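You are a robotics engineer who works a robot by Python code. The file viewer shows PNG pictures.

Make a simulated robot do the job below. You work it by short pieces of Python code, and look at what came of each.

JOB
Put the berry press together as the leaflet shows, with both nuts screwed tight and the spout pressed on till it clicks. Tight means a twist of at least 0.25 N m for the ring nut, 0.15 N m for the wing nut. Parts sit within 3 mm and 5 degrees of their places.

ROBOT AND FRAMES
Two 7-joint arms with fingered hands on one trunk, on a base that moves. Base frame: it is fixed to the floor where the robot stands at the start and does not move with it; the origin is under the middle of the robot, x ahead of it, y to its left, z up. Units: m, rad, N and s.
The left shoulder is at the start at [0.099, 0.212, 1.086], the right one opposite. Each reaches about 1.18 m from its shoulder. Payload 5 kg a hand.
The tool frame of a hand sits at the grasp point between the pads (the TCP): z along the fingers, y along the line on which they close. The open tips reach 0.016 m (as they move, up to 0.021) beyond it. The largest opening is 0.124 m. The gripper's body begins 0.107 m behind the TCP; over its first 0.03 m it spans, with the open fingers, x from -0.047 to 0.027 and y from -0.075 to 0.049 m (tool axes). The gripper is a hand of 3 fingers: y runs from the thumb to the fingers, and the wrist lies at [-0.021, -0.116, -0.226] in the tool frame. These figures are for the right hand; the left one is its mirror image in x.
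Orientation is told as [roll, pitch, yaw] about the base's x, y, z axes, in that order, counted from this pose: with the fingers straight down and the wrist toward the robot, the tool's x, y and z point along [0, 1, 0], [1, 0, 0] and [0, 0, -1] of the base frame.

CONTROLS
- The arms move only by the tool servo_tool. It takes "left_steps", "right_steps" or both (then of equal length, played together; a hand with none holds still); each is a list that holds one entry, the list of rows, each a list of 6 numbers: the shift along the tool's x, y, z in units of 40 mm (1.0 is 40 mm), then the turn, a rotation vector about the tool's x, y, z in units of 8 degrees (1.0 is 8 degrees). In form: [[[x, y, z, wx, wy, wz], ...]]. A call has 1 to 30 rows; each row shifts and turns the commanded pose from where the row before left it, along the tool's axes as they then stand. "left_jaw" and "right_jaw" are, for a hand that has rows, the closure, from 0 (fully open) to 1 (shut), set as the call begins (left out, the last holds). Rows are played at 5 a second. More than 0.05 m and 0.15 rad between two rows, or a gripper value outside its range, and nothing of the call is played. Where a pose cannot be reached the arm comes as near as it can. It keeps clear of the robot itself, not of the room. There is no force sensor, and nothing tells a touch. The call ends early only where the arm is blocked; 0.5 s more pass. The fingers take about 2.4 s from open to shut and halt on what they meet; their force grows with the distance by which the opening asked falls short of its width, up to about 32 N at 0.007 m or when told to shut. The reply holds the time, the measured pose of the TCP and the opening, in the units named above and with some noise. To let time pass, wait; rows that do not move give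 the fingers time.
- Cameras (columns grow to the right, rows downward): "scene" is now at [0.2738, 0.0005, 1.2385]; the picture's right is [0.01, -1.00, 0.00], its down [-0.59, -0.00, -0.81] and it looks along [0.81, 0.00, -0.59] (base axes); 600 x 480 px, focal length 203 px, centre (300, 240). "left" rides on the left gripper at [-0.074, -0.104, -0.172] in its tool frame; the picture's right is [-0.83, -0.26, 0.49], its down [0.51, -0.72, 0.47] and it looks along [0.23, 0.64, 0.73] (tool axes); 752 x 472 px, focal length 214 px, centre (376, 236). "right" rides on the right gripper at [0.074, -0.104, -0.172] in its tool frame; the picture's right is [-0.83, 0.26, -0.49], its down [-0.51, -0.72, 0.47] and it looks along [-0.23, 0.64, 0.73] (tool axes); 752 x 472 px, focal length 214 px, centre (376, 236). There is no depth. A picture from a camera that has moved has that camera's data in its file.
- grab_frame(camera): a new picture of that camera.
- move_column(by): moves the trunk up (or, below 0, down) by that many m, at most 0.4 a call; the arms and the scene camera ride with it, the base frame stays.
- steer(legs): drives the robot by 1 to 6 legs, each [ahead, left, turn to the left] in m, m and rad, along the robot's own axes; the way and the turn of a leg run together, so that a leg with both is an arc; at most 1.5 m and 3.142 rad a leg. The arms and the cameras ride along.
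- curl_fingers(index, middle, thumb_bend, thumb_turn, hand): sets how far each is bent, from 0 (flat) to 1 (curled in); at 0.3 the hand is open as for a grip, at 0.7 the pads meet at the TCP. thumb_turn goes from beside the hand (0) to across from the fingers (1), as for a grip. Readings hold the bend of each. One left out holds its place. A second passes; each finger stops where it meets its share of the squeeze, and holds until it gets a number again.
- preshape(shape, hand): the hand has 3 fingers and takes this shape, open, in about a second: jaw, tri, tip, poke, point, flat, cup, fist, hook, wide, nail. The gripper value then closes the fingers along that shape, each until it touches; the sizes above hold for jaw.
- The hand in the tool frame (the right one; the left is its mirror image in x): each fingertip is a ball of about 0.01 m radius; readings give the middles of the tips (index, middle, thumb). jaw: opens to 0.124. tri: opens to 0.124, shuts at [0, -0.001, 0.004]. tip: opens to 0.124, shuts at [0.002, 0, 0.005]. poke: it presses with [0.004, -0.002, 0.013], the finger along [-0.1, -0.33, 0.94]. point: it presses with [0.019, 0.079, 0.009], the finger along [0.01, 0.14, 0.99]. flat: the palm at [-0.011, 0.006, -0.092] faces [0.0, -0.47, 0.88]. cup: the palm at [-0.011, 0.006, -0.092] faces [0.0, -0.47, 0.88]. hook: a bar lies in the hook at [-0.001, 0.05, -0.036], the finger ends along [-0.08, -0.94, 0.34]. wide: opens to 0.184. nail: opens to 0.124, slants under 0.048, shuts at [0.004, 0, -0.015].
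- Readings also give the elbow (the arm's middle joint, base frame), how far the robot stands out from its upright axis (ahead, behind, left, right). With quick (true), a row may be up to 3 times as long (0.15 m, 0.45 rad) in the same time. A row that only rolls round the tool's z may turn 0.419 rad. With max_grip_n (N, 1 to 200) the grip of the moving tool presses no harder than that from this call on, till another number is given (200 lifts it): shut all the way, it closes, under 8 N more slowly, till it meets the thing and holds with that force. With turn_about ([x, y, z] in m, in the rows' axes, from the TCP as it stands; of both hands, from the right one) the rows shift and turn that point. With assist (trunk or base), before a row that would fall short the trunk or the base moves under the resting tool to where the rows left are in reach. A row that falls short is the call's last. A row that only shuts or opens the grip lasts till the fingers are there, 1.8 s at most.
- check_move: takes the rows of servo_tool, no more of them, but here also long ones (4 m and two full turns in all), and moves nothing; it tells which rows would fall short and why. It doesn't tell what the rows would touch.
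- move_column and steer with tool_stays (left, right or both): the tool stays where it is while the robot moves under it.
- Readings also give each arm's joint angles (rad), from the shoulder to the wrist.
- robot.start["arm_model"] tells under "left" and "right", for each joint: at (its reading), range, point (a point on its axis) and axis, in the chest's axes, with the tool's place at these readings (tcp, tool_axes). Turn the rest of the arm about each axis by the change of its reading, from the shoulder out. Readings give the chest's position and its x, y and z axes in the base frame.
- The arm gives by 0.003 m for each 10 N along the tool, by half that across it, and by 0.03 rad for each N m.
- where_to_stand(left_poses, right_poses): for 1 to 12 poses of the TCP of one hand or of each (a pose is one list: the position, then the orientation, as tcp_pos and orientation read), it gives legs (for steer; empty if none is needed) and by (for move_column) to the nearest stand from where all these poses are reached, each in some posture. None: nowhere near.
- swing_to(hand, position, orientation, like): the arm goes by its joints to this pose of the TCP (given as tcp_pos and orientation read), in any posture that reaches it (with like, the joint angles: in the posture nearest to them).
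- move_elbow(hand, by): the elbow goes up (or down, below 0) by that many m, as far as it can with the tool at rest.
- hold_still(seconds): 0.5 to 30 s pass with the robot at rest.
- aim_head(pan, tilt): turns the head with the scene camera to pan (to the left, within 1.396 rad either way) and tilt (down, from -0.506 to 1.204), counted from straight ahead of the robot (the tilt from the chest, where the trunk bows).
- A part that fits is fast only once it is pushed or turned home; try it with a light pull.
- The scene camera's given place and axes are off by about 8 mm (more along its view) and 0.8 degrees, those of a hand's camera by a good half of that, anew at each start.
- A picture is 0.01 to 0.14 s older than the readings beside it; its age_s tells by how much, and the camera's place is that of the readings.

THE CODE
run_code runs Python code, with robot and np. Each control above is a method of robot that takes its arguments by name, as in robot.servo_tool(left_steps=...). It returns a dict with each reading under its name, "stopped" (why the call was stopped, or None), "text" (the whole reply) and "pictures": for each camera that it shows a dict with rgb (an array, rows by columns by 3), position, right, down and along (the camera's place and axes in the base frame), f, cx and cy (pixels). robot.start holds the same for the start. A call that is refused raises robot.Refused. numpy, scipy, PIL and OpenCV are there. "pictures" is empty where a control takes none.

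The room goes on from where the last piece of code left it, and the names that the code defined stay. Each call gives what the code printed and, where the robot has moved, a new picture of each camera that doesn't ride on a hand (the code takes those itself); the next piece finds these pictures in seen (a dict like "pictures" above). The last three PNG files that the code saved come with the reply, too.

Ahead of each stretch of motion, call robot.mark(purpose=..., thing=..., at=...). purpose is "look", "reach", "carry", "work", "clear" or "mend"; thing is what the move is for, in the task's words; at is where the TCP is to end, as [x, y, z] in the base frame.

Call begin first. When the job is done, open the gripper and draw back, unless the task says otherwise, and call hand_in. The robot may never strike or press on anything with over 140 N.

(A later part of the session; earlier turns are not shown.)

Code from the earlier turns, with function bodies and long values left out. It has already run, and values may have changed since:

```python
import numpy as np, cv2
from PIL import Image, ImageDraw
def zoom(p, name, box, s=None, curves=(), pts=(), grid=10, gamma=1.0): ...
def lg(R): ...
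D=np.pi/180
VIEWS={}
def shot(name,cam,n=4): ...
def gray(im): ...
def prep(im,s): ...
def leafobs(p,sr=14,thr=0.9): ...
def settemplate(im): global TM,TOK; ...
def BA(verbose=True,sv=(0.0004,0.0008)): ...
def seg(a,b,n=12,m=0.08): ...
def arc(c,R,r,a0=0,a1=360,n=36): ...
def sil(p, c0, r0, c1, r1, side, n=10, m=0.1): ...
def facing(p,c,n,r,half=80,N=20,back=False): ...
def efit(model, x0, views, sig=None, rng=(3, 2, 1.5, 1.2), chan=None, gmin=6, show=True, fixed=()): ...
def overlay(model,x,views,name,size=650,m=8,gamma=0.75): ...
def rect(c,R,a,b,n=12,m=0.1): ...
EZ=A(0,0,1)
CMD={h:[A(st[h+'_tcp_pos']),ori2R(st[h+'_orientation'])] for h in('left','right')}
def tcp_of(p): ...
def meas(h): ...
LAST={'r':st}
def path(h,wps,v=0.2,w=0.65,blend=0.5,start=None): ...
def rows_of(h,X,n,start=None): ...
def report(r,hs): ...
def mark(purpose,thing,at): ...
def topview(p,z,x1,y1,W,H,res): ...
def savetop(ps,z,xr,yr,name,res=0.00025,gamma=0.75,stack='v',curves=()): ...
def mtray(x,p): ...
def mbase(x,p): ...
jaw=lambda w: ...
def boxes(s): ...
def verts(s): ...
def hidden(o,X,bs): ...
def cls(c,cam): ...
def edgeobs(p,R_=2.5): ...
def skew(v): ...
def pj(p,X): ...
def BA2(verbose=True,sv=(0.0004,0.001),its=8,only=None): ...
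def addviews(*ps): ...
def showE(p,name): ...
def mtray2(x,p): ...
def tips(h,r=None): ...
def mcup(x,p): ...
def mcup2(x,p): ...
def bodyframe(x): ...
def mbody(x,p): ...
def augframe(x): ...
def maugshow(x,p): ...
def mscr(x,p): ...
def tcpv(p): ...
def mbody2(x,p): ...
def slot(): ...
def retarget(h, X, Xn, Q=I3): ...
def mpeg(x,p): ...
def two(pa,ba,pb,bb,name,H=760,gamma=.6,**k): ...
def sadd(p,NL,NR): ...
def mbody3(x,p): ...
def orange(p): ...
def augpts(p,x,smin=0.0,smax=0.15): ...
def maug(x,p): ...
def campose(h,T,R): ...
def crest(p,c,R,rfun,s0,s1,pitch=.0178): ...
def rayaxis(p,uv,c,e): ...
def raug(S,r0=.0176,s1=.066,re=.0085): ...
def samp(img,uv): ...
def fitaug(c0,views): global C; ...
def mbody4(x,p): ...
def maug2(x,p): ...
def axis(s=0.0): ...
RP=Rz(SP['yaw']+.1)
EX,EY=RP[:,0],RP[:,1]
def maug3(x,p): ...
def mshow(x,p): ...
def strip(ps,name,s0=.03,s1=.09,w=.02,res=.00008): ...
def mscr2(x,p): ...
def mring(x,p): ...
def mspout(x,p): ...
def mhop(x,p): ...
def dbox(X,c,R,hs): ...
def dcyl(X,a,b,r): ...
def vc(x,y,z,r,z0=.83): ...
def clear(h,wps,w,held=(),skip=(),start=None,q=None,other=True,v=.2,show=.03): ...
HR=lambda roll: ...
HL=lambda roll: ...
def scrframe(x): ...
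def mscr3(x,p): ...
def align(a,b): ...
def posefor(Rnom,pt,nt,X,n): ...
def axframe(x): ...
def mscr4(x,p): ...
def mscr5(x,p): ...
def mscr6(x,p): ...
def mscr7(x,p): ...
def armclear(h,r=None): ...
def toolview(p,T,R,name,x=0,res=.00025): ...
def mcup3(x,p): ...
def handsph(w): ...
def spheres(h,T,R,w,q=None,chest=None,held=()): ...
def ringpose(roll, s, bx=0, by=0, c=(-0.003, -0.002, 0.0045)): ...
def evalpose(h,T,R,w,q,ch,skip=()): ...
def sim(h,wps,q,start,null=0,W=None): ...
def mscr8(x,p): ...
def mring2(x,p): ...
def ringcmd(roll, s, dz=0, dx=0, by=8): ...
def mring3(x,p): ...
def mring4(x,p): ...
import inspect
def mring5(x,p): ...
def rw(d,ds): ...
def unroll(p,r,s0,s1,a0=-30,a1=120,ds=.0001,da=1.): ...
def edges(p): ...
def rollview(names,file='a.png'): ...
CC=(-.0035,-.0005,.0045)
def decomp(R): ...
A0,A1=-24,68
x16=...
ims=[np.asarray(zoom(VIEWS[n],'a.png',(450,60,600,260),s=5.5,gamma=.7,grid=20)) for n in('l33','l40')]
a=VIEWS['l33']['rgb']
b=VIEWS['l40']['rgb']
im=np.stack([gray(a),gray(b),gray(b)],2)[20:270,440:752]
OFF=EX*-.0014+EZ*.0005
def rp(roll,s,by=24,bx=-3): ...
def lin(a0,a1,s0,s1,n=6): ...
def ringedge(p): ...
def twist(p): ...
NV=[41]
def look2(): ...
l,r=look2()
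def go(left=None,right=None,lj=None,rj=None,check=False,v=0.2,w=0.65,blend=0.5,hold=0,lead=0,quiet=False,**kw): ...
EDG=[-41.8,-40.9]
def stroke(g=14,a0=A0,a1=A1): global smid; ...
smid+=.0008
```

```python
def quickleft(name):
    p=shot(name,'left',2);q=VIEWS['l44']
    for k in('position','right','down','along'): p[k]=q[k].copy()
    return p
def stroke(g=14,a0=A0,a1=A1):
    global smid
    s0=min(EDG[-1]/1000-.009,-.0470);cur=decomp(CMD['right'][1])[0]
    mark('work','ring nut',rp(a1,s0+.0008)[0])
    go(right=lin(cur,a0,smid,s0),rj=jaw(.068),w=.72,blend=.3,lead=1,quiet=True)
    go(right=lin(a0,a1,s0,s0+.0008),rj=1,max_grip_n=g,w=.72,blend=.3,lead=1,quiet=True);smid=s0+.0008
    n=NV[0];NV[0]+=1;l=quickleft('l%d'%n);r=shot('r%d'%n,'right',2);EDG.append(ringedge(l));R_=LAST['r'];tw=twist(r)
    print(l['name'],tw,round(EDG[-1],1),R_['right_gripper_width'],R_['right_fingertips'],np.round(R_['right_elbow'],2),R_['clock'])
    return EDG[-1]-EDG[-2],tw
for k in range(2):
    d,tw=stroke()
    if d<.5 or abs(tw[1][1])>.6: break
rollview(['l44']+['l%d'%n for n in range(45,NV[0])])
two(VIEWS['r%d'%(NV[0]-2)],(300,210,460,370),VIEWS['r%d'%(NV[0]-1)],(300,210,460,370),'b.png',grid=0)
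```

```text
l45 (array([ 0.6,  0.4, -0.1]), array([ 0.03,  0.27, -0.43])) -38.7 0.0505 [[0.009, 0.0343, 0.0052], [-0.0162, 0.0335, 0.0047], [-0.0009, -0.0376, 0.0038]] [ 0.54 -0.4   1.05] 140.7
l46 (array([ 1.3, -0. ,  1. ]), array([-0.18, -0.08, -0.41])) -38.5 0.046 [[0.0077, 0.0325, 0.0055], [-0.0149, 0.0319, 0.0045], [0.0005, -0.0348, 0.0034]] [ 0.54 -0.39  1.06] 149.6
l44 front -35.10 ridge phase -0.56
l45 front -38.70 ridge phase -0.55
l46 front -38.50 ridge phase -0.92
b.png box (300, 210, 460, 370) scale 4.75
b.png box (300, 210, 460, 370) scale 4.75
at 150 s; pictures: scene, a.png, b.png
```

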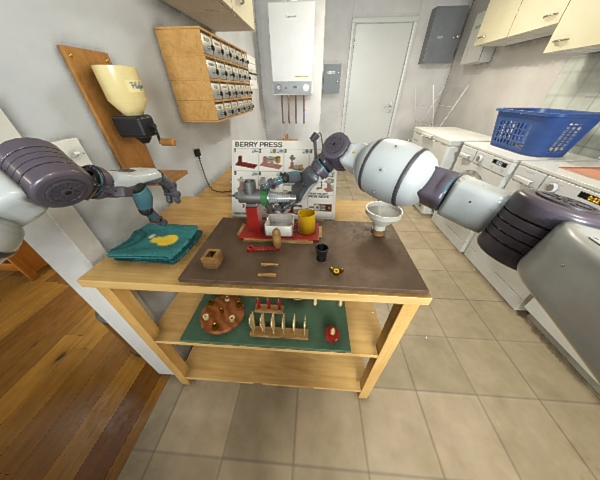

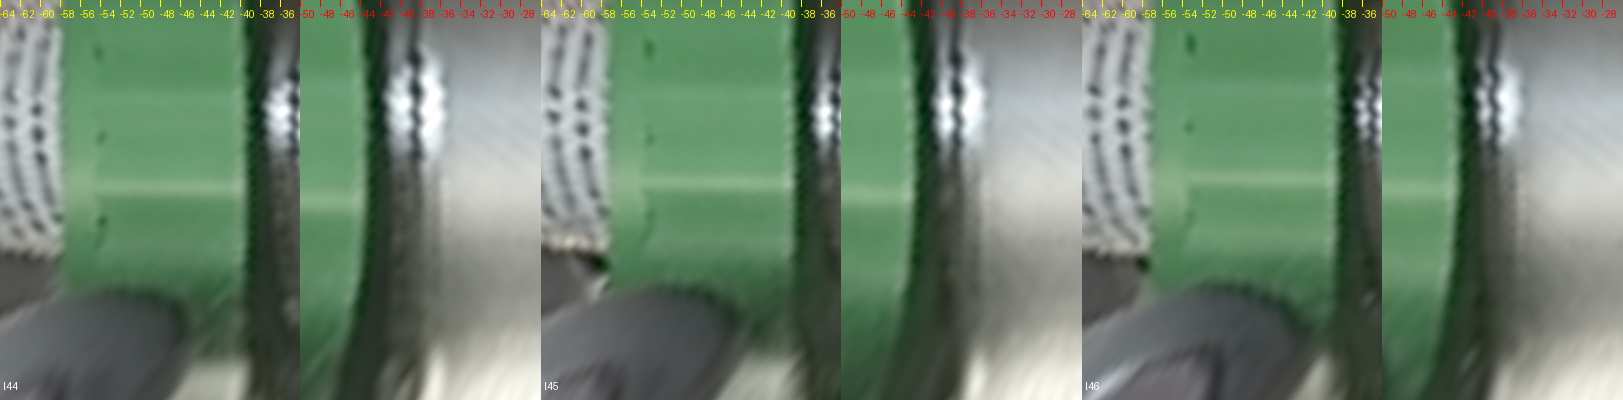

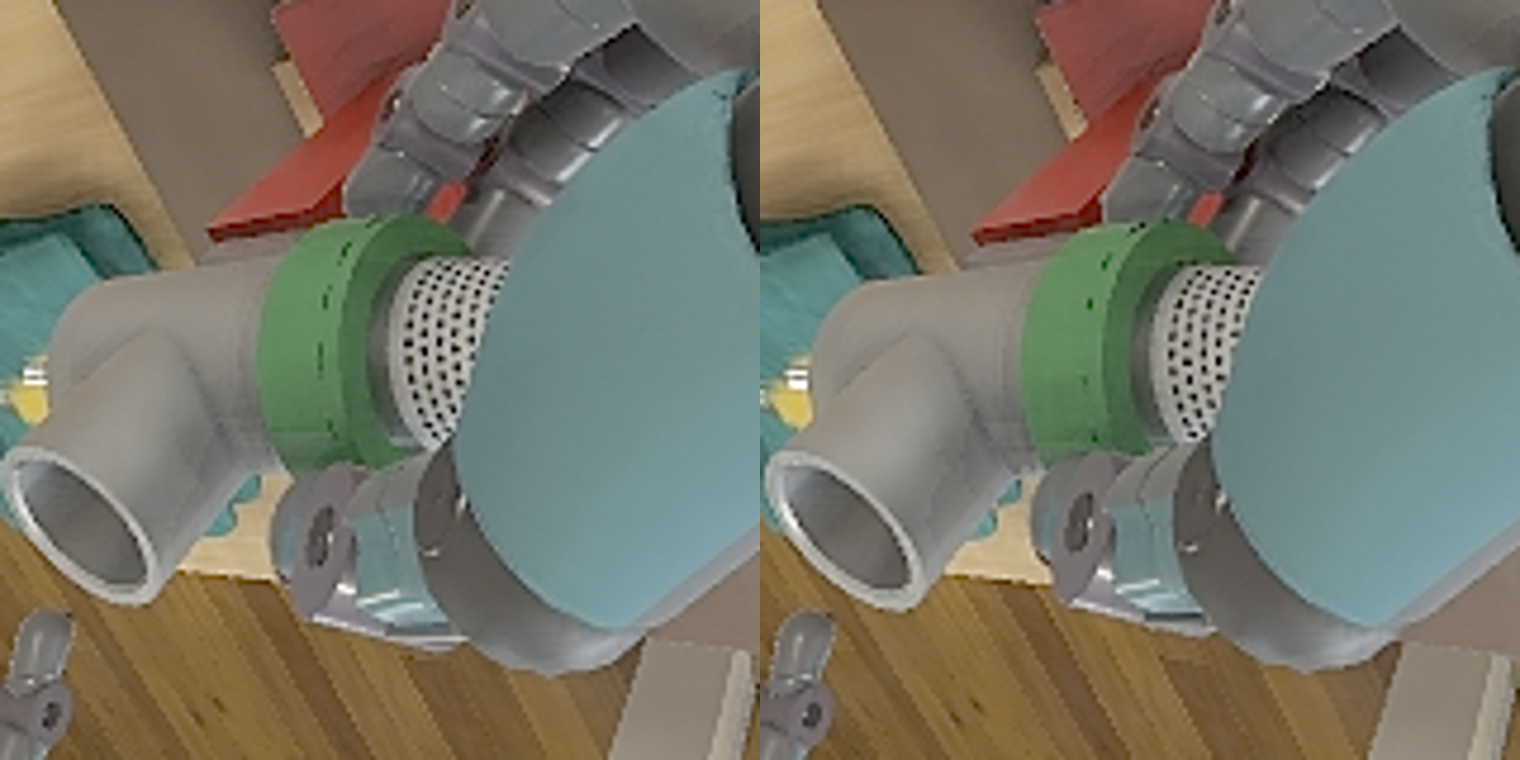

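```python
import io,contextlib
with contextlib.redirect_stdout(io.StringIO()): addviews(*[VIEWS[k] for k in('l45','r45','l46','r46')])
for n in(42,43,44,45,46):
    l,r=VIEWS['l%d'%n],VIEWS['r%d'%n]
    x=efit(mring5,{**x16,'s':-.0594+.00075*(n-41)},[l,r],sig={'az':1.,'ax':1.},show=False)
    T,R=tcpv(r);print(n,{k:round(v*(1000 if k in'dx dz s' else 1),2) for k,v in x.items()},np.round((T-axis())@RP*1000,1),np.round(decomp(R),2),round(ringedge(l),2))
x17=x
rollview(['l44','l45','l46'])
two(VIEWS['l45'],(450,40,680,270),VIEWS['l46'],(450,40,680,270),'b.png',grid=0,H=900)
```

```text
42 {'dx': np.float64(-2.36), 'dz': np.float64(0.34), 's': np.float64(-58.36), 'az': np.float64(-1.1), 'ax': np.float64(0.2)} [  3.7 -52.1   1.4] [68.27 23.72 -2.72] -40.9
43 {'dx': np.float64(-2.25), 'dz': np.float64(0.59), 's': np.float64(-57.59), 'az': np.float64(-0.92), 'ax': np.float64(-0.16)} [  3.8 -51.9   2.7] [67.78 23.92 -2.96] -40.1
44 {'dx': np.float64(-1.72), 'dz': np.float64(0.35), 's': np.float64(-57.22), 'az': np.float64(-0.84), 'ax': np.float64(0.14)} [  3.7 -50.7   1.2] [68.13 23.9  -2.94] -39.4
45 {'dx': np.float64(-1.99), 'dz': np.float64(0.32), 's': np.float64(-56.36), 'az': np.float64(-0.9), 'ax': np.float64(0.09)} [  4.1 -50.4   2.4] [68.04 23.73 -2.72] -38.7
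46 {'dx': np.float64(-2.26), 'dz': np.float64(0.49), 's': np.float64(-55.55), 'az': np.float64(-1.22), 'ax': np.float64(0.14)} [  5. -49.   2.] [67.84 23.82 -2.68] -37.9
l44 front -35.10 ridge phase -0.54
l45 front -38.70 ridge phase -0.53
l46 front -37.80 ridge phase -0.31
b.png box (450, 40, 680, 270) scale 3.913
b.png box (450, 40, 680, 270) scale 3.913
at 150 s; pictures: a.png, b.png
```

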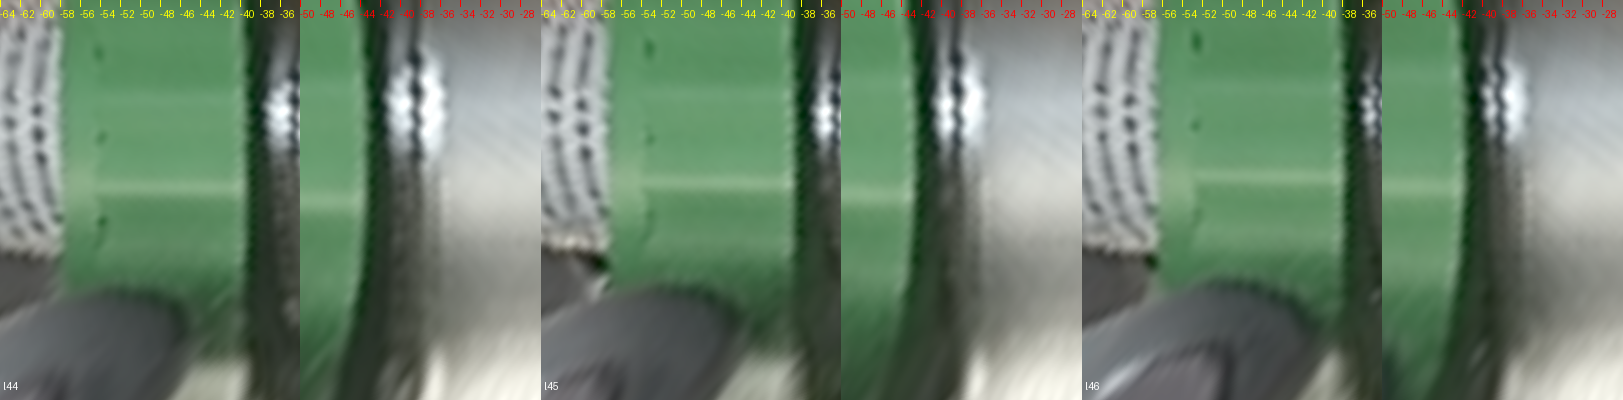

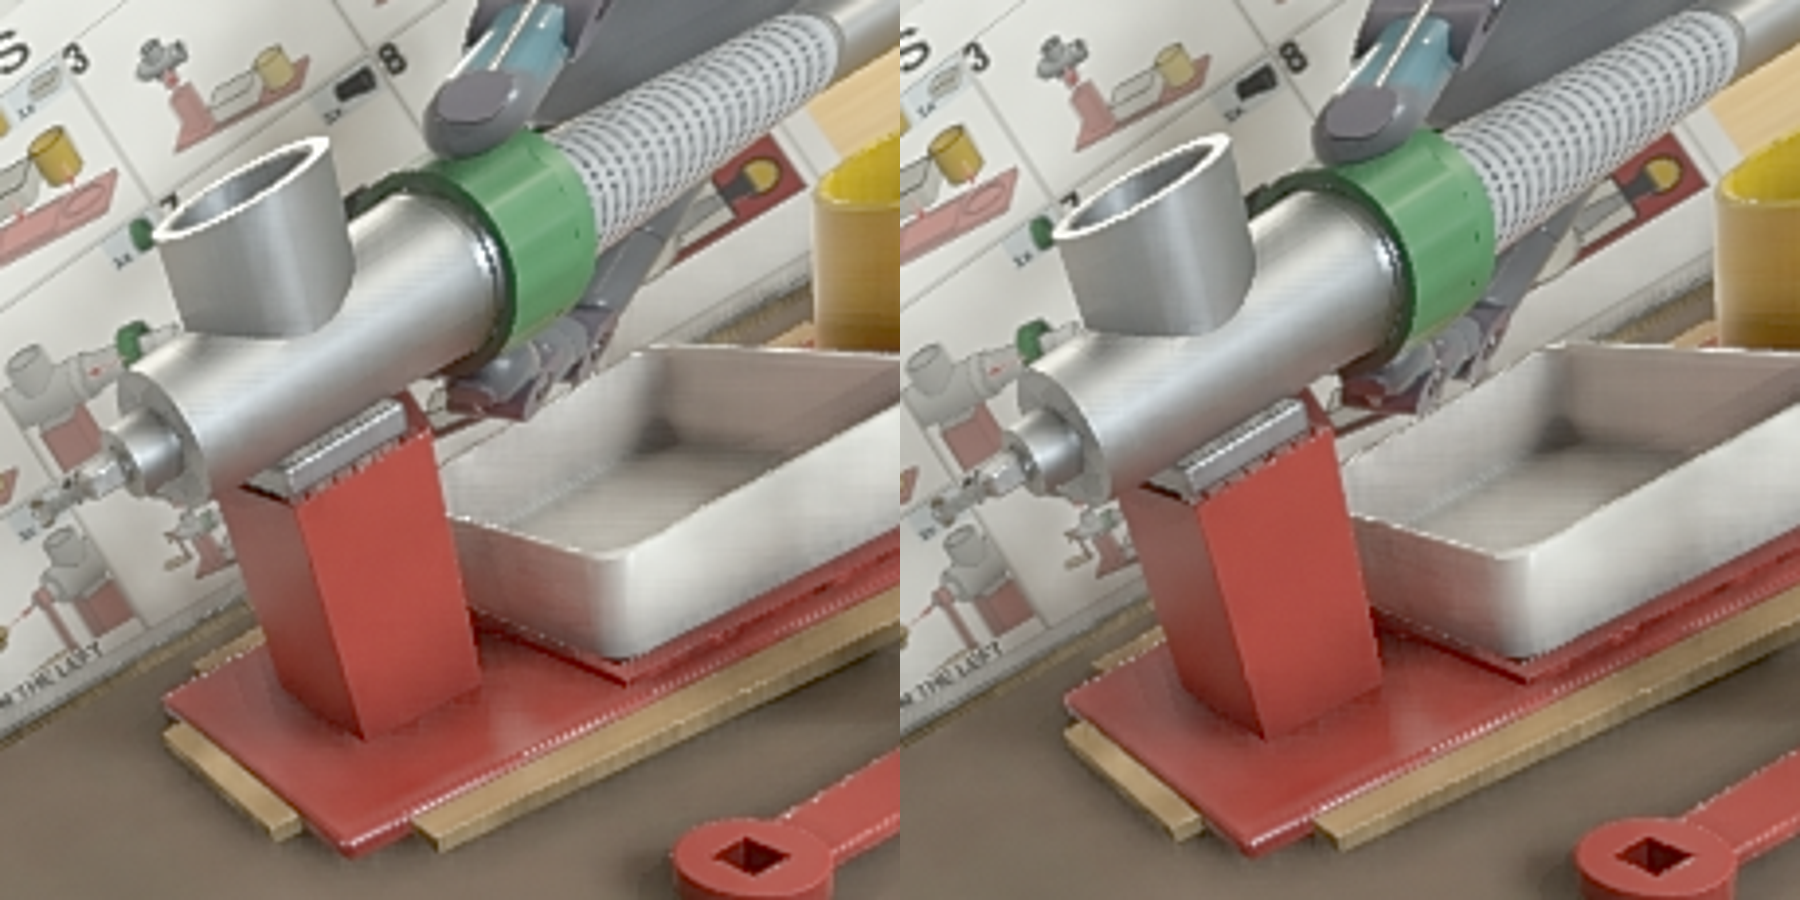

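```python
OFF=EX*-.002+EZ*.0006
def part(a0,a1,g=None,lead=0):
    global smid
    kw=dict(rj=1,max_grip_n=g) if g else {}
    go(right=lin(a0,a1,smid,smid+(a1-a0)/360*.003,4),w=.72,blend=.3,lead=lead,quiet=True,**kw);smid+=(a1-a0)/360*.003
    n=NV[0];NV[0]+=1;l=shot('l%d'%n,'left',3);r=shot('r%d'%n,'right',3);R_=LAST['r']
    print(n,twist(r),R_['right_gripper_width'],R_['right_fingertips'],R_['clock']);return n
def ana(ns):
    with contextlib.redirect_stdout(io.StringIO()): addviews(*[VIEWS[c+str(n)] for n in ns for c in'lr'])
    ims=[]
    for n in ns:
        l,r=VIEWS['l%d'%n],VIEWS['r%d'%n]
        x=efit(mring5,x17,[l,r],sig={'az':1.,'ax':1.},show=False)
        T,R=tcpv(r);print(n,{k:float(round(v*(1000 if k in'dx dz s' else 1),2)) for k,v in x.items()},np.round((T-axis())@RP*1000,1),np.round(decomp(R),2),round(ringedge(l),2))
        with contextlib.redirect_stdout(io.StringIO()):
            ims.append(np.vstack([np.asarray(zoom(r,'a.png',(330,230,430,350),s=5,gamma=.7,grid=0)),np.asarray(zoom(l,'a.png',(525,50,625,160),s=5,gamma=.7,grid=0))]))
    Image.fromarray(np.hstack(ims)).save('a.png')
s0=-.0475
mark('work','ring nut',rp(A1,s0)[0])
go(right=lin(A1,A0,smid,s0),rj=jaw(.068),w=.72,blend=.3,lead=1,quiet=True);smid=s0
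n=NV[0];NV[0]+=1;shot('l%d'%n,'left',3);shot('r%d'%n,'right',3)
n2=part(A0,22,14,1)
ana([n,n2])
```

```text
48 (array([-1.1,  1.1,  0.8]), array([ 0.07, -0.03, -0.11])) 0.0485 [[0.008, 0.0328, 0.0039], [-0.0158, 0.0328, 0.0053], [0.0007, -0.0345, 0.0034]] 157.1
47 {'dx': -2.14, 'dz': -0.11, 's': -55.48, 'az': -1.18, 'ax': 0.5} [ -3.6 -49.6   4.7] [-24.26  24.01  -3.16] -37.8
48 {'dx': -1.79, 'dz': 0.03, 's': -55.23, 'az': -0.62, 'ax': 0.73} [  0.7 -48.9   4.9] [22.08 23.86 -2.85] -37.7
at 157 s; pictures: scene, a.png
```

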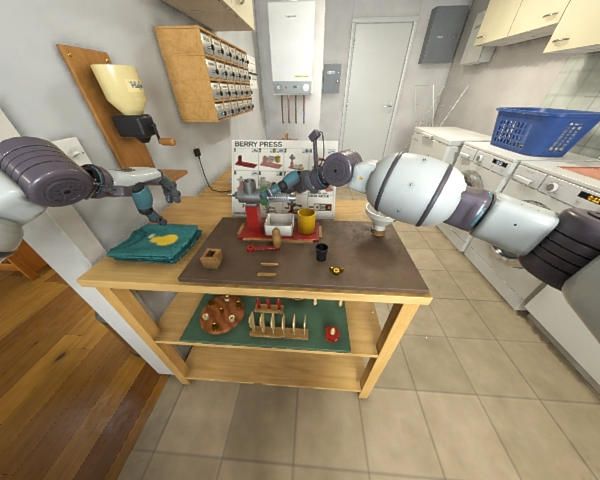

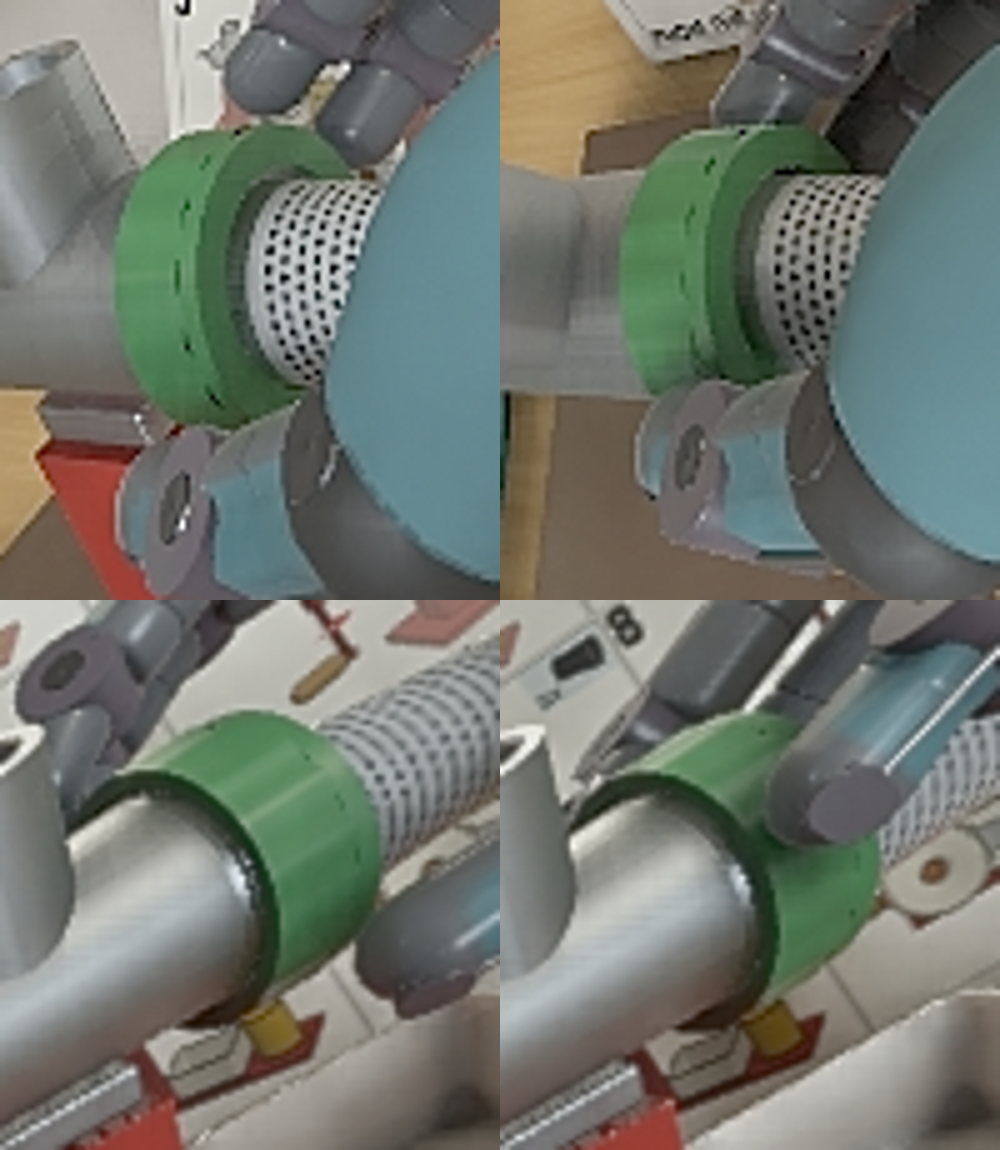

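```python
n3=part(22,A1)
ana([47,n2,n3])
```

```text
49 (array([ 0.6, -0.4, -0.4]), array([ 0.06,  0.28, -0.37])) 0.0483 [[0.008, 0.0328, 0.0039], [-0.0158, 0.0328, 0.0053], [0.0007, -0.0345, 0.0034]] 159.0
47 {'dx': -2.14, 'dz': -0.1, 's': -55.49, 'az': -1.21, 'ax': 0.46} [ -3.5 -49.6   4.8] [-24.26  24.01  -3.16] -37.8
48 {'dx': -1.8, 'dz': 0.05, 's': -55.28, 'az': -0.61, 'ax': 0.54} [  0.7 -48.9   4.9] [22.08 23.86 -2.84] -37.7
49 {'dx': -2.15, 'dz': 0.39, 's': -54.91, 'az': -1.4, 'ax': 0.13} [  3.6 -48.8   2.2] [68.29 23.67 -2.91] -37.0
at 159 s; pictures: scene, a.png
```

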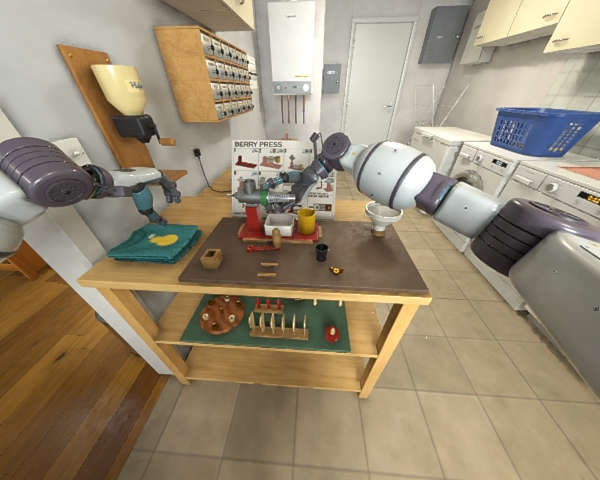

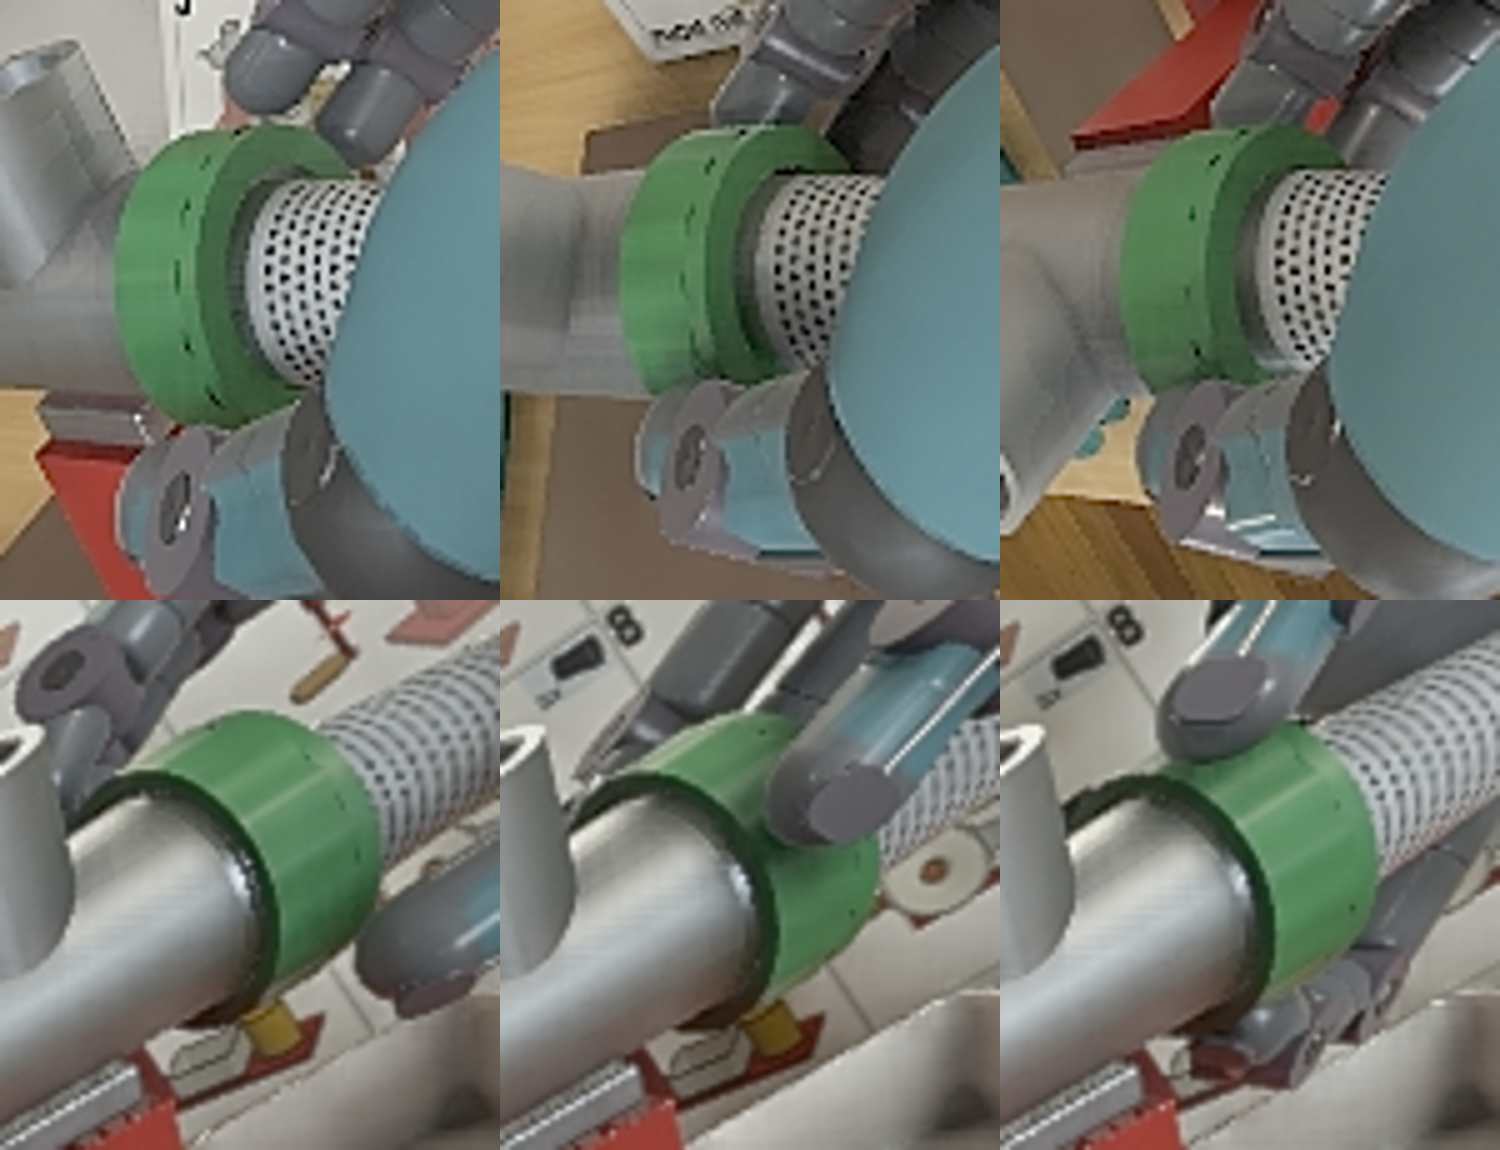

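```python
s0=-.047
mark('work','ring nut',rp(A1,s0)[0])
go(right=lin(A1,A0,smid,s0),rj=jaw(.068),w=.72,blend=.3,lead=1,quiet=True);smid=s0
n=NV[0];NV[0]+=1;shot('l%d'%n,'left',3);shot('r%d'%n,'right',3)
n2=part(A0,22,14,1)
ana([n,n2])
```

```text
51 (array([-0.2, -0.1, -0.4]), array([ 0.23,  0.22, -0.26])) 0.0508 [[0.0094, 0.0348, 0.0047], [-0.0166, 0.0344, 0.0062], [-0.0002, -0.0368, 0.0026]] 167.1
50 {'dx': -2.28, 'dz': -0.21, 's': -54.63, 'az': -1.03, 'ax': 0.73} [ -3.6 -48.7   4.1] [-24.13  23.79  -3.  ] -37.1
51 {'dx': -1.53, 'dz': -0.27, 's': -54.83, 'az': -0.33, 'ax': 1.0} [  0.1 -49.2   4. ] [22.14 23.84 -2.81] -37.3
at 167 s; pictures: scene, a.png
```

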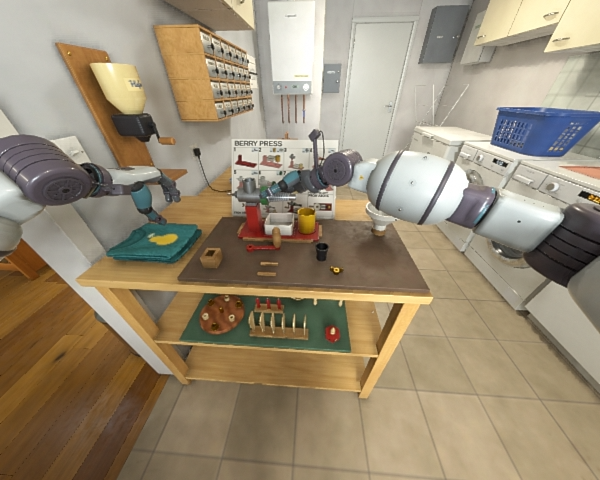

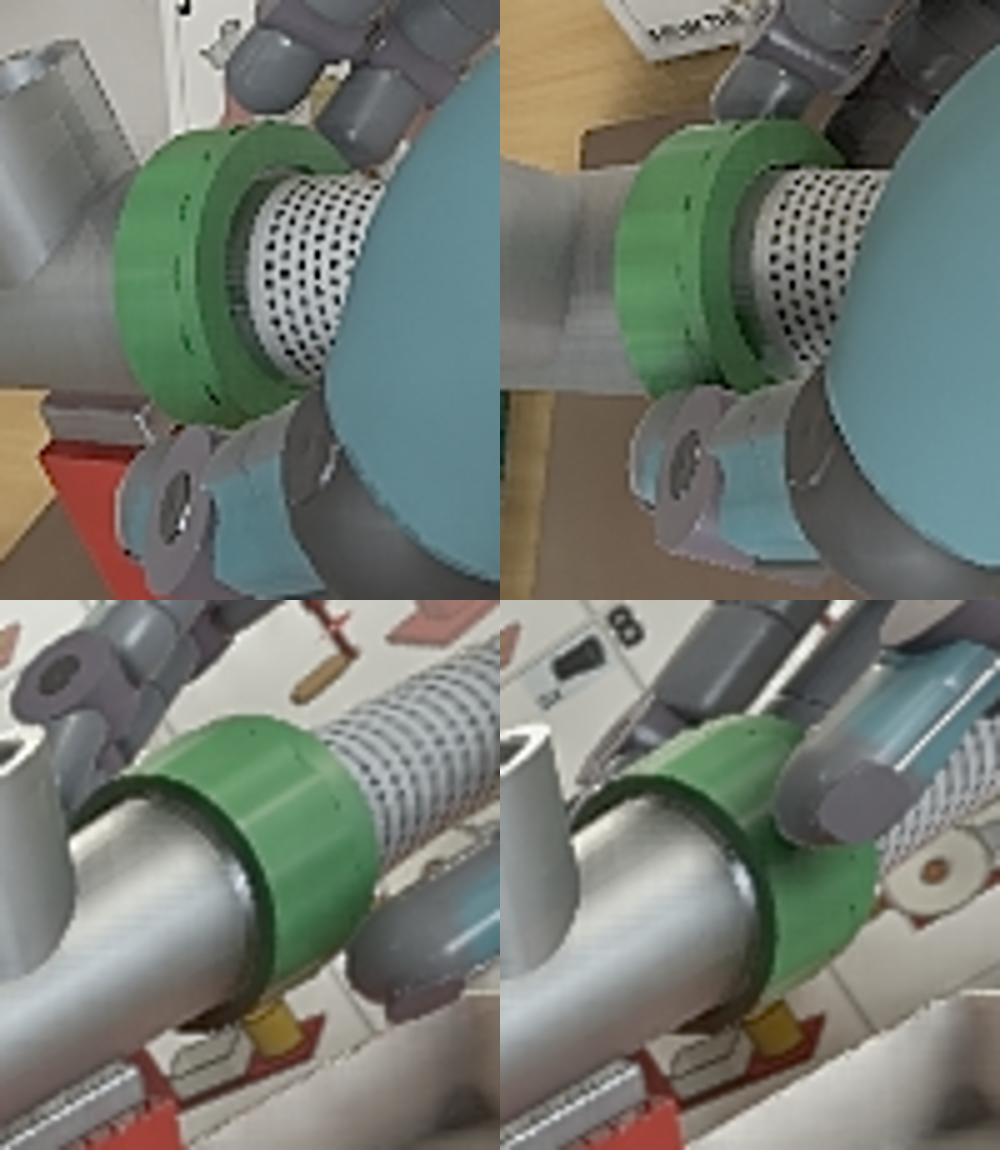

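```python
n3=part(22,A1)
ana([n,n2,n3])
```

```text
52 (array([ 0.9,  1.6, -0.4]), array([ 0.15,  0.12, -0.06])) 0.0503 [[0.0094, 0.0348, 0.0047], [-0.0157, 0.0332, 0.0048], [0.0002, -0.0384, 0.0022]] 169.0
50 {'dx': -2.31, 'dz': -0.23, 's': -54.67, 'az': -1.13, 'ax': 0.78} [ -3.7 -48.7   4.1] [-24.12  23.79  -3.  ] -37.1
51 {'dx': -1.52, 'dz': -0.25, 's': -54.89, 'az': -0.42, 'ax': 0.91} [  0.  -49.2   4. ] [22.14 23.85 -2.82] -37.3
52 {'dx': -1.74, 'dz': 0.26, 's': -54.32, 'az': -0.84, 'ax': 0.16} [  2.9 -48.5   1.5] [68.1  23.78 -3.01] -36.5
at 169 s; pictures: scene, a.png
```

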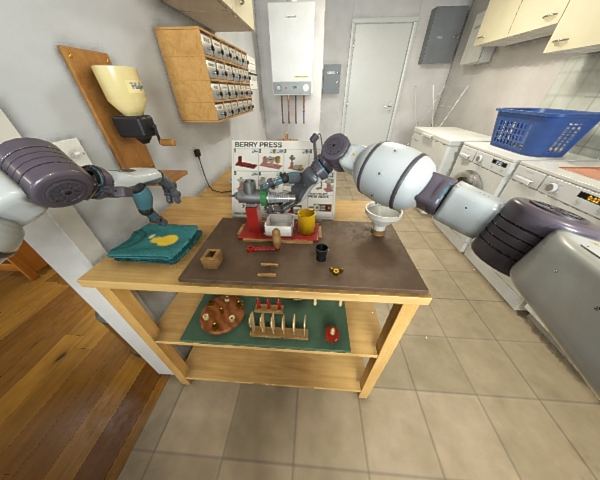

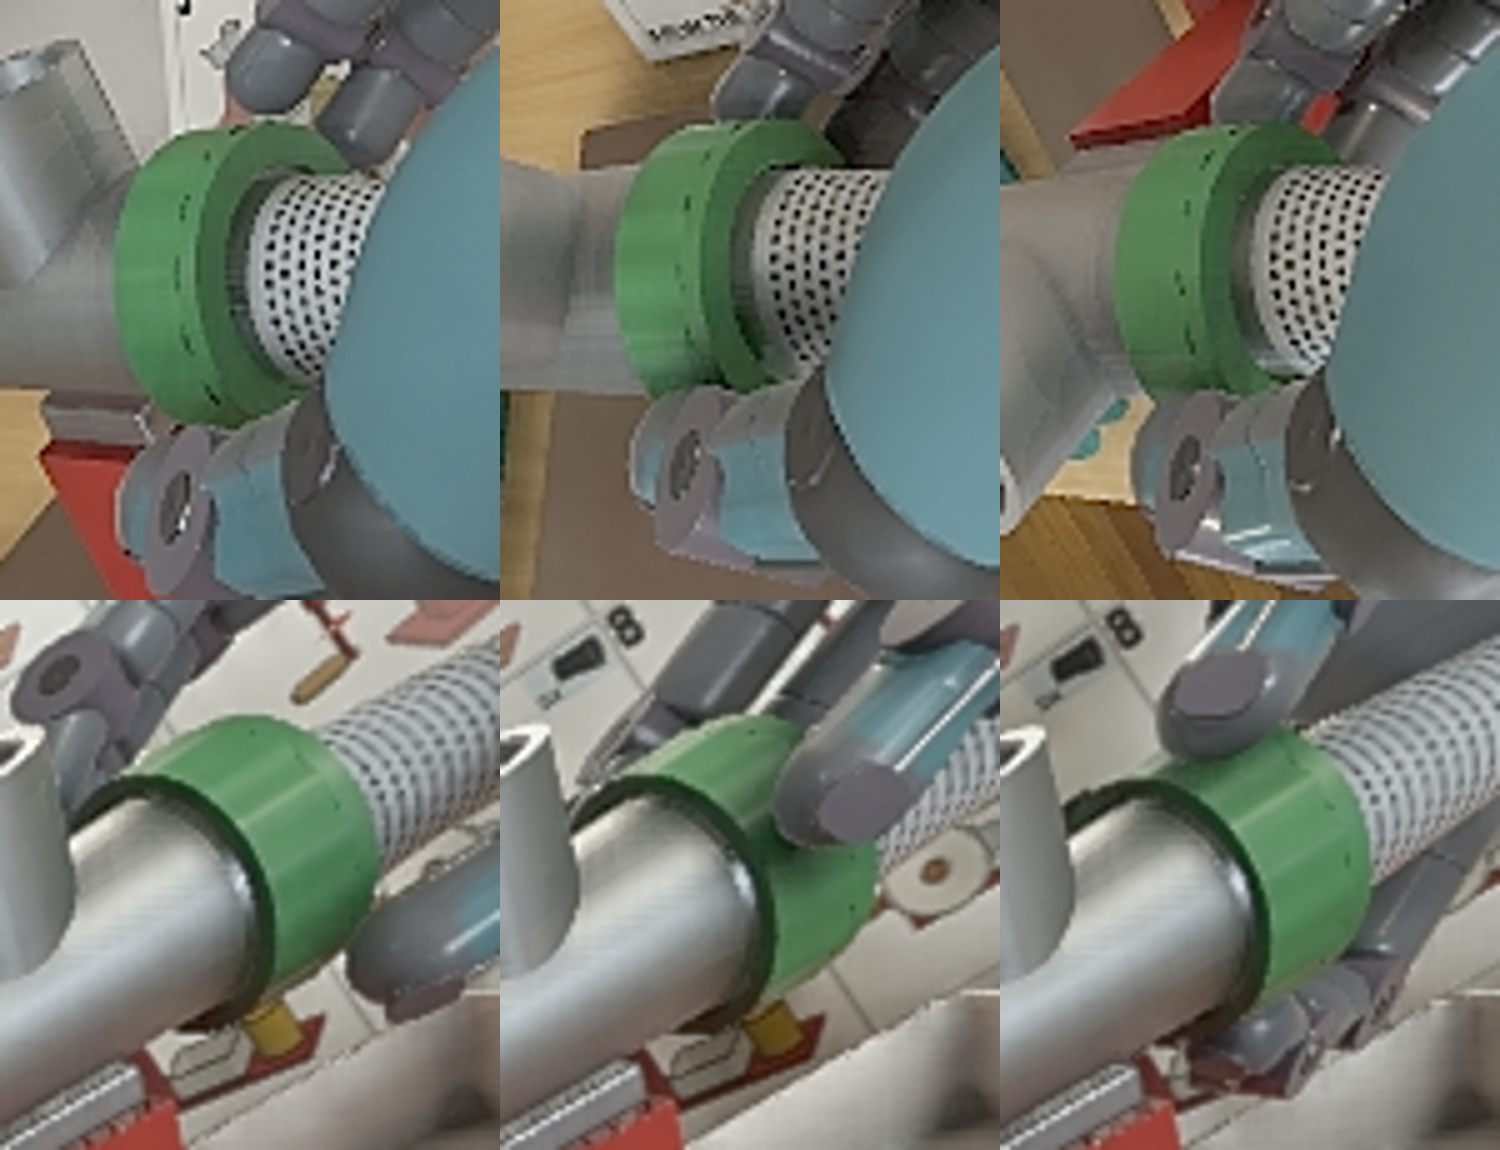

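```python
s0=-.047
mark('work','ring nut',rp(22,s0)[0])
go(right=lin(A1,A0,smid,s0),rj=jaw(.068),w=.72,blend=.3,lead=1,quiet=True);smid=s0
n=NV[0];NV[0]+=1;shot('l%d'%n,'left',3);shot('r%d'%n,'right',3)
n2=part(A0,12,14,1)
ana([n,n2])
```

```text
54 (array([-1.6,  0.9, -1.7]), array([-0.02, -0.04, -0.27])) 0.0498 [[0.0086, 0.0355, 0.0053], [-0.0155, 0.0335, 0.0045], [-0.0002, -0.0368, 0.004]] 176.1
53 {'dx': -1.69, 'dz': -0.28, 's': -54.18, 'az': -0.71, 'ax': 0.69} [ -3.2 -49.6   2.7] [-24.3   24.11  -3.21] -36.4
54 {'dx': -2.39, 'dz': 0.15, 's': -53.36, 'az': -0.93, 'ax': 0.52} [ -1.3 -48.4   3.8] [12.14 23.81 -2.76] -35.9
at 176 s; pictures: scene, a.png
```

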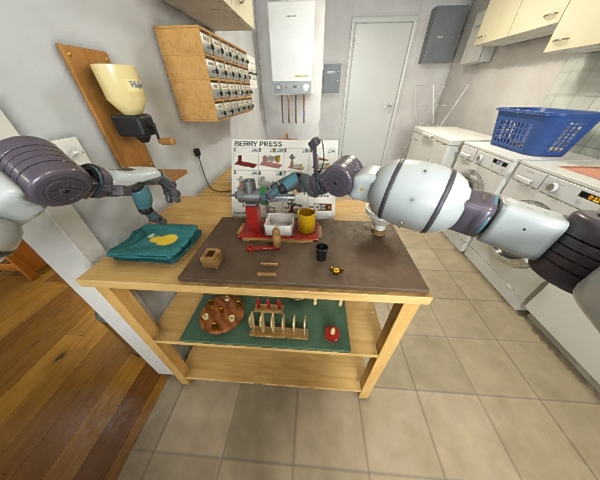

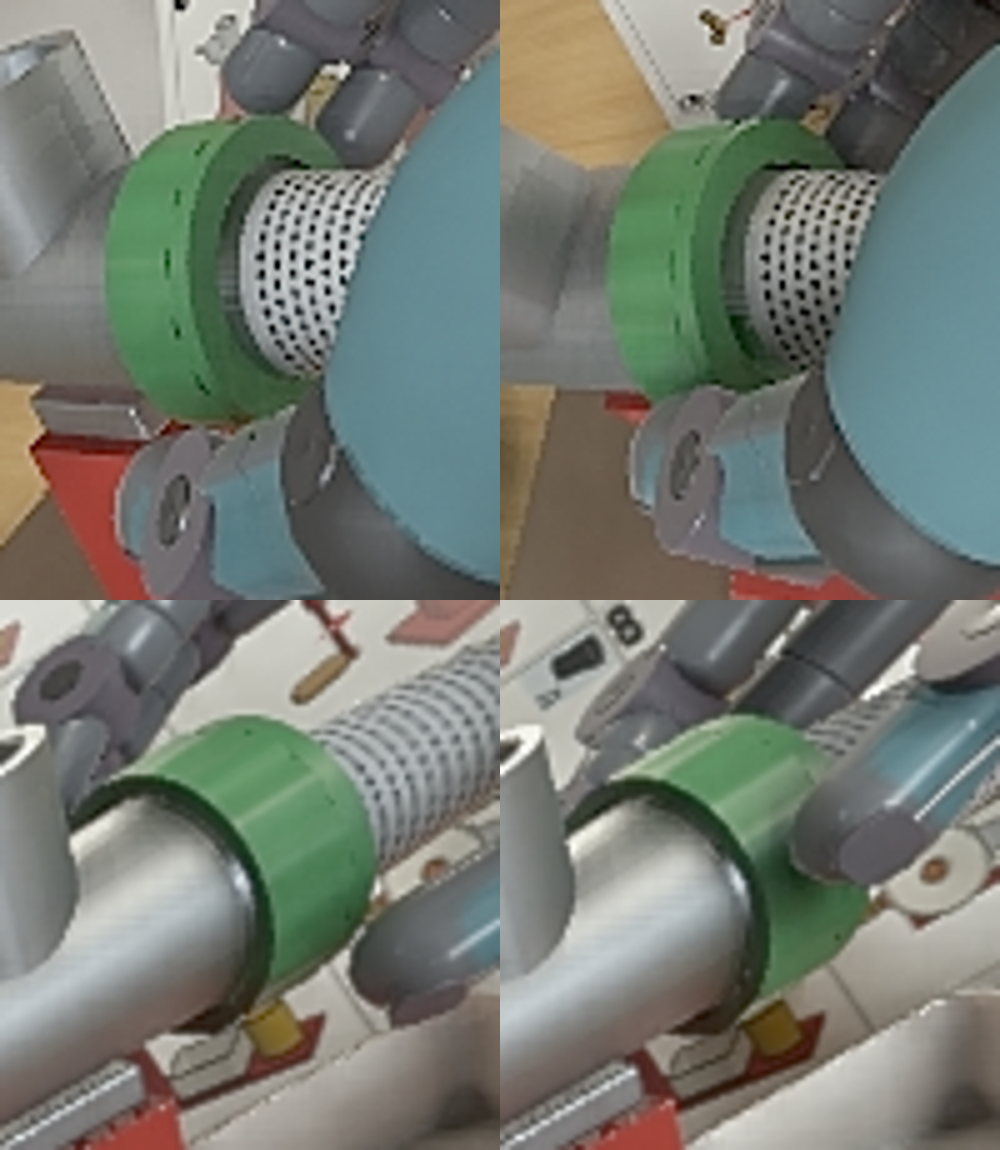

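```python
n3=part(12,50)
ana([n,n2,n3])
```

```text
55 (array([-0.3,  1. , -0.7]), array([-0.1 , -0.48, -0.6 ])) 0.049 [[0.0096, 0.0335, 0.0049], [-0.0155, 0.0335, 0.0045], [-0.0031, -0.0385, 0.0039]] 177.9
53 {'dx': -1.7, 'dz': -0.24, 's': -54.24, 'az': -0.8, 'ax': 0.61} [ -3.2 -49.6   2.7] [-24.3   24.11  -3.21] -36.4
54 {'dx': -2.36, 'dz': 0.16, 's': -53.36, 'az': -0.91, 'ax': 0.57} [ -1.3 -48.4   3.8] [12.14 23.8  -2.76] -35.9
55 {'dx': -1.86, 'dz': 0.19, 's': -53.8, 'az': -0.97, 'ax': 0.32} [  2.1 -48.1   2.5] [49.74 23.67 -2.6 ] -36.0
at 178 s; pictures: scene, a.png
```

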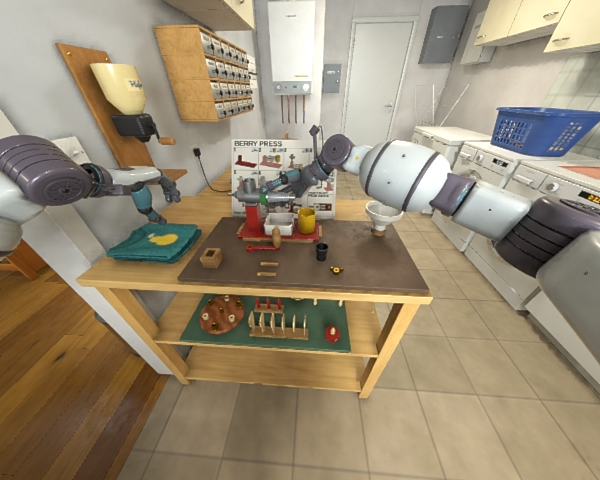

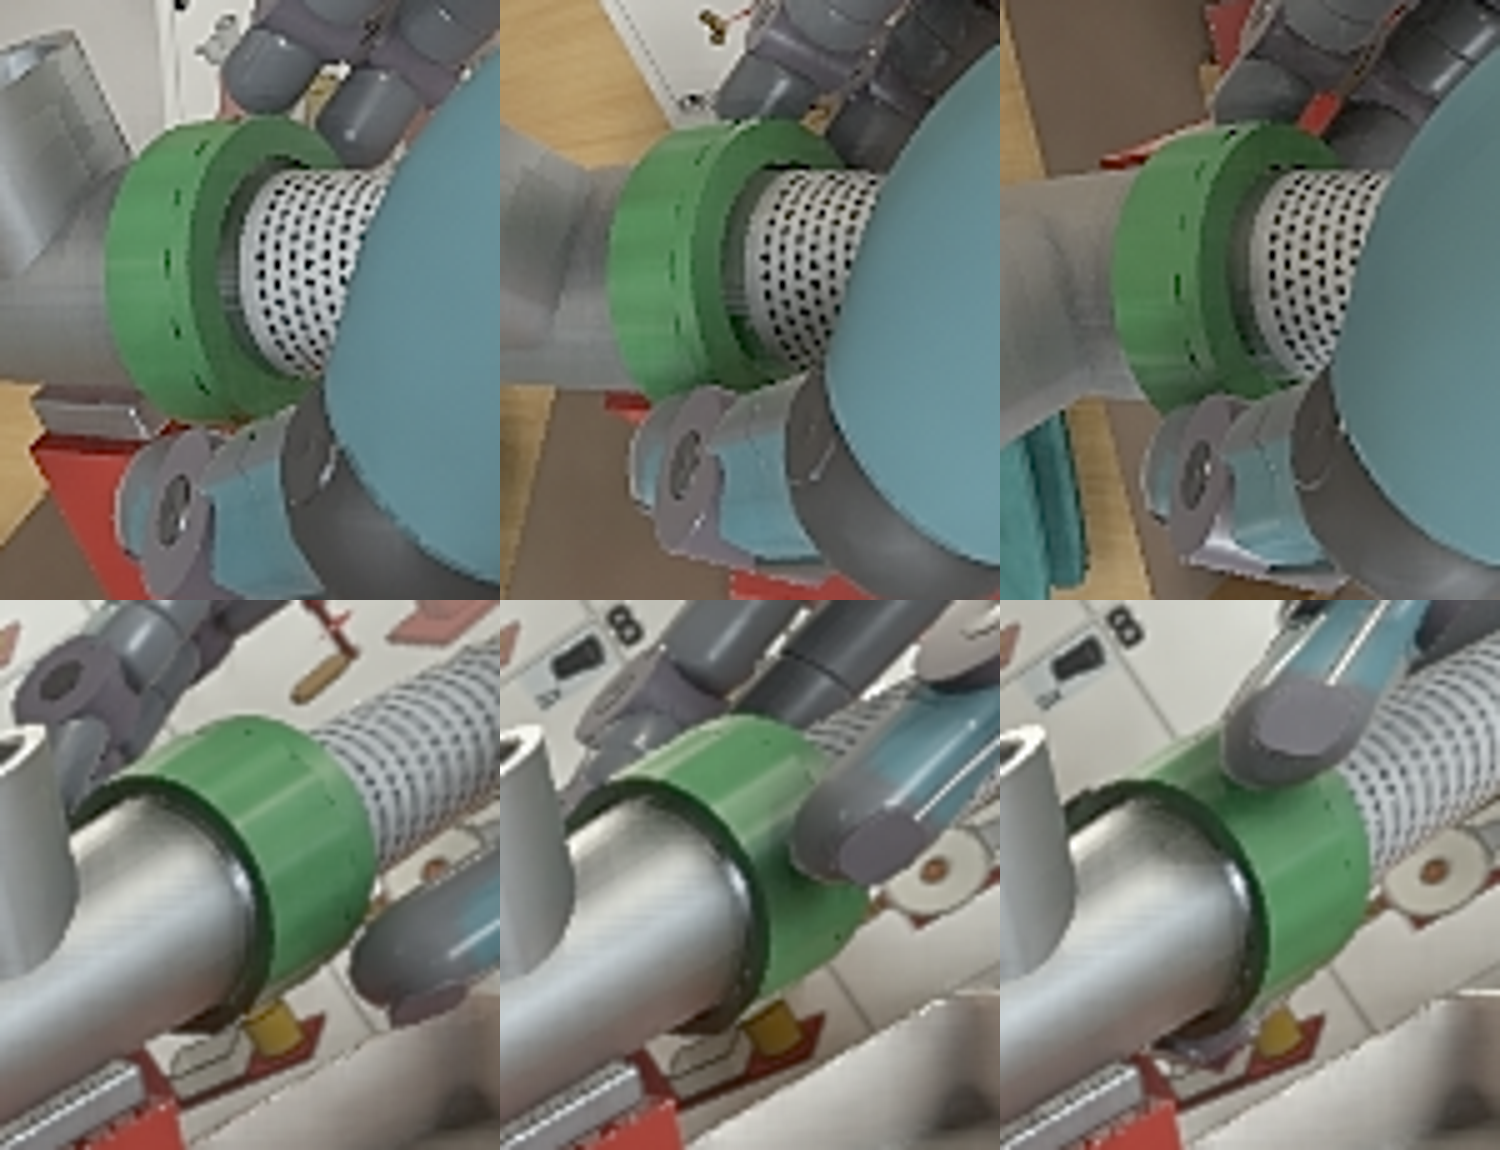

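```python
go(right=lin(50,62,smid,smid,3),rj=1,max_grip_n=26,w=.3,blend=.2,lead=1,quiet=True)
n4=NV[0];NV[0]+=1;shot('l%d'%n4,'left',3);r=shot('r%d'%n4,'right',4);R_=LAST['r']
print(n4,twist(r),R_['right_gripper_width'],R_['right_fingertips'],R_['clock'])
ana([n2,n3,n4])
```

```text
56 (array([0.9, 0.7, 0.6]), array([ 0.23, -1.01, -0.55])) 0.0468 [[0.0096, 0.0326, 0.005], [-0.0157, 0.0332, 0.0044], [-0.003, -0.0361, 0.0029]] 179.4
54 {'dx': -2.36, 'dz': 0.14, 's': -53.37, 'az': -0.92, 'ax': 0.59} [ -1.3 -48.4   3.8] [12.14 23.8  -2.76] -35.9
55 {'dx': -1.88, 'dz': 0.24, 's': -53.84, 'az': -1.1, 'ax': 0.43} [  2.1 -48.1   2.5] [49.75 23.67 -2.6 ] -36.0
56 {'dx': -0.49, 'dz': 0.49, 's': -54.34, 'az': -0.73, 'ax': 0.52} [  3.9 -48.4   1.8] [60.89 23.45 -2.86] -35.8
at 179 s; pictures: scene, a.png
```

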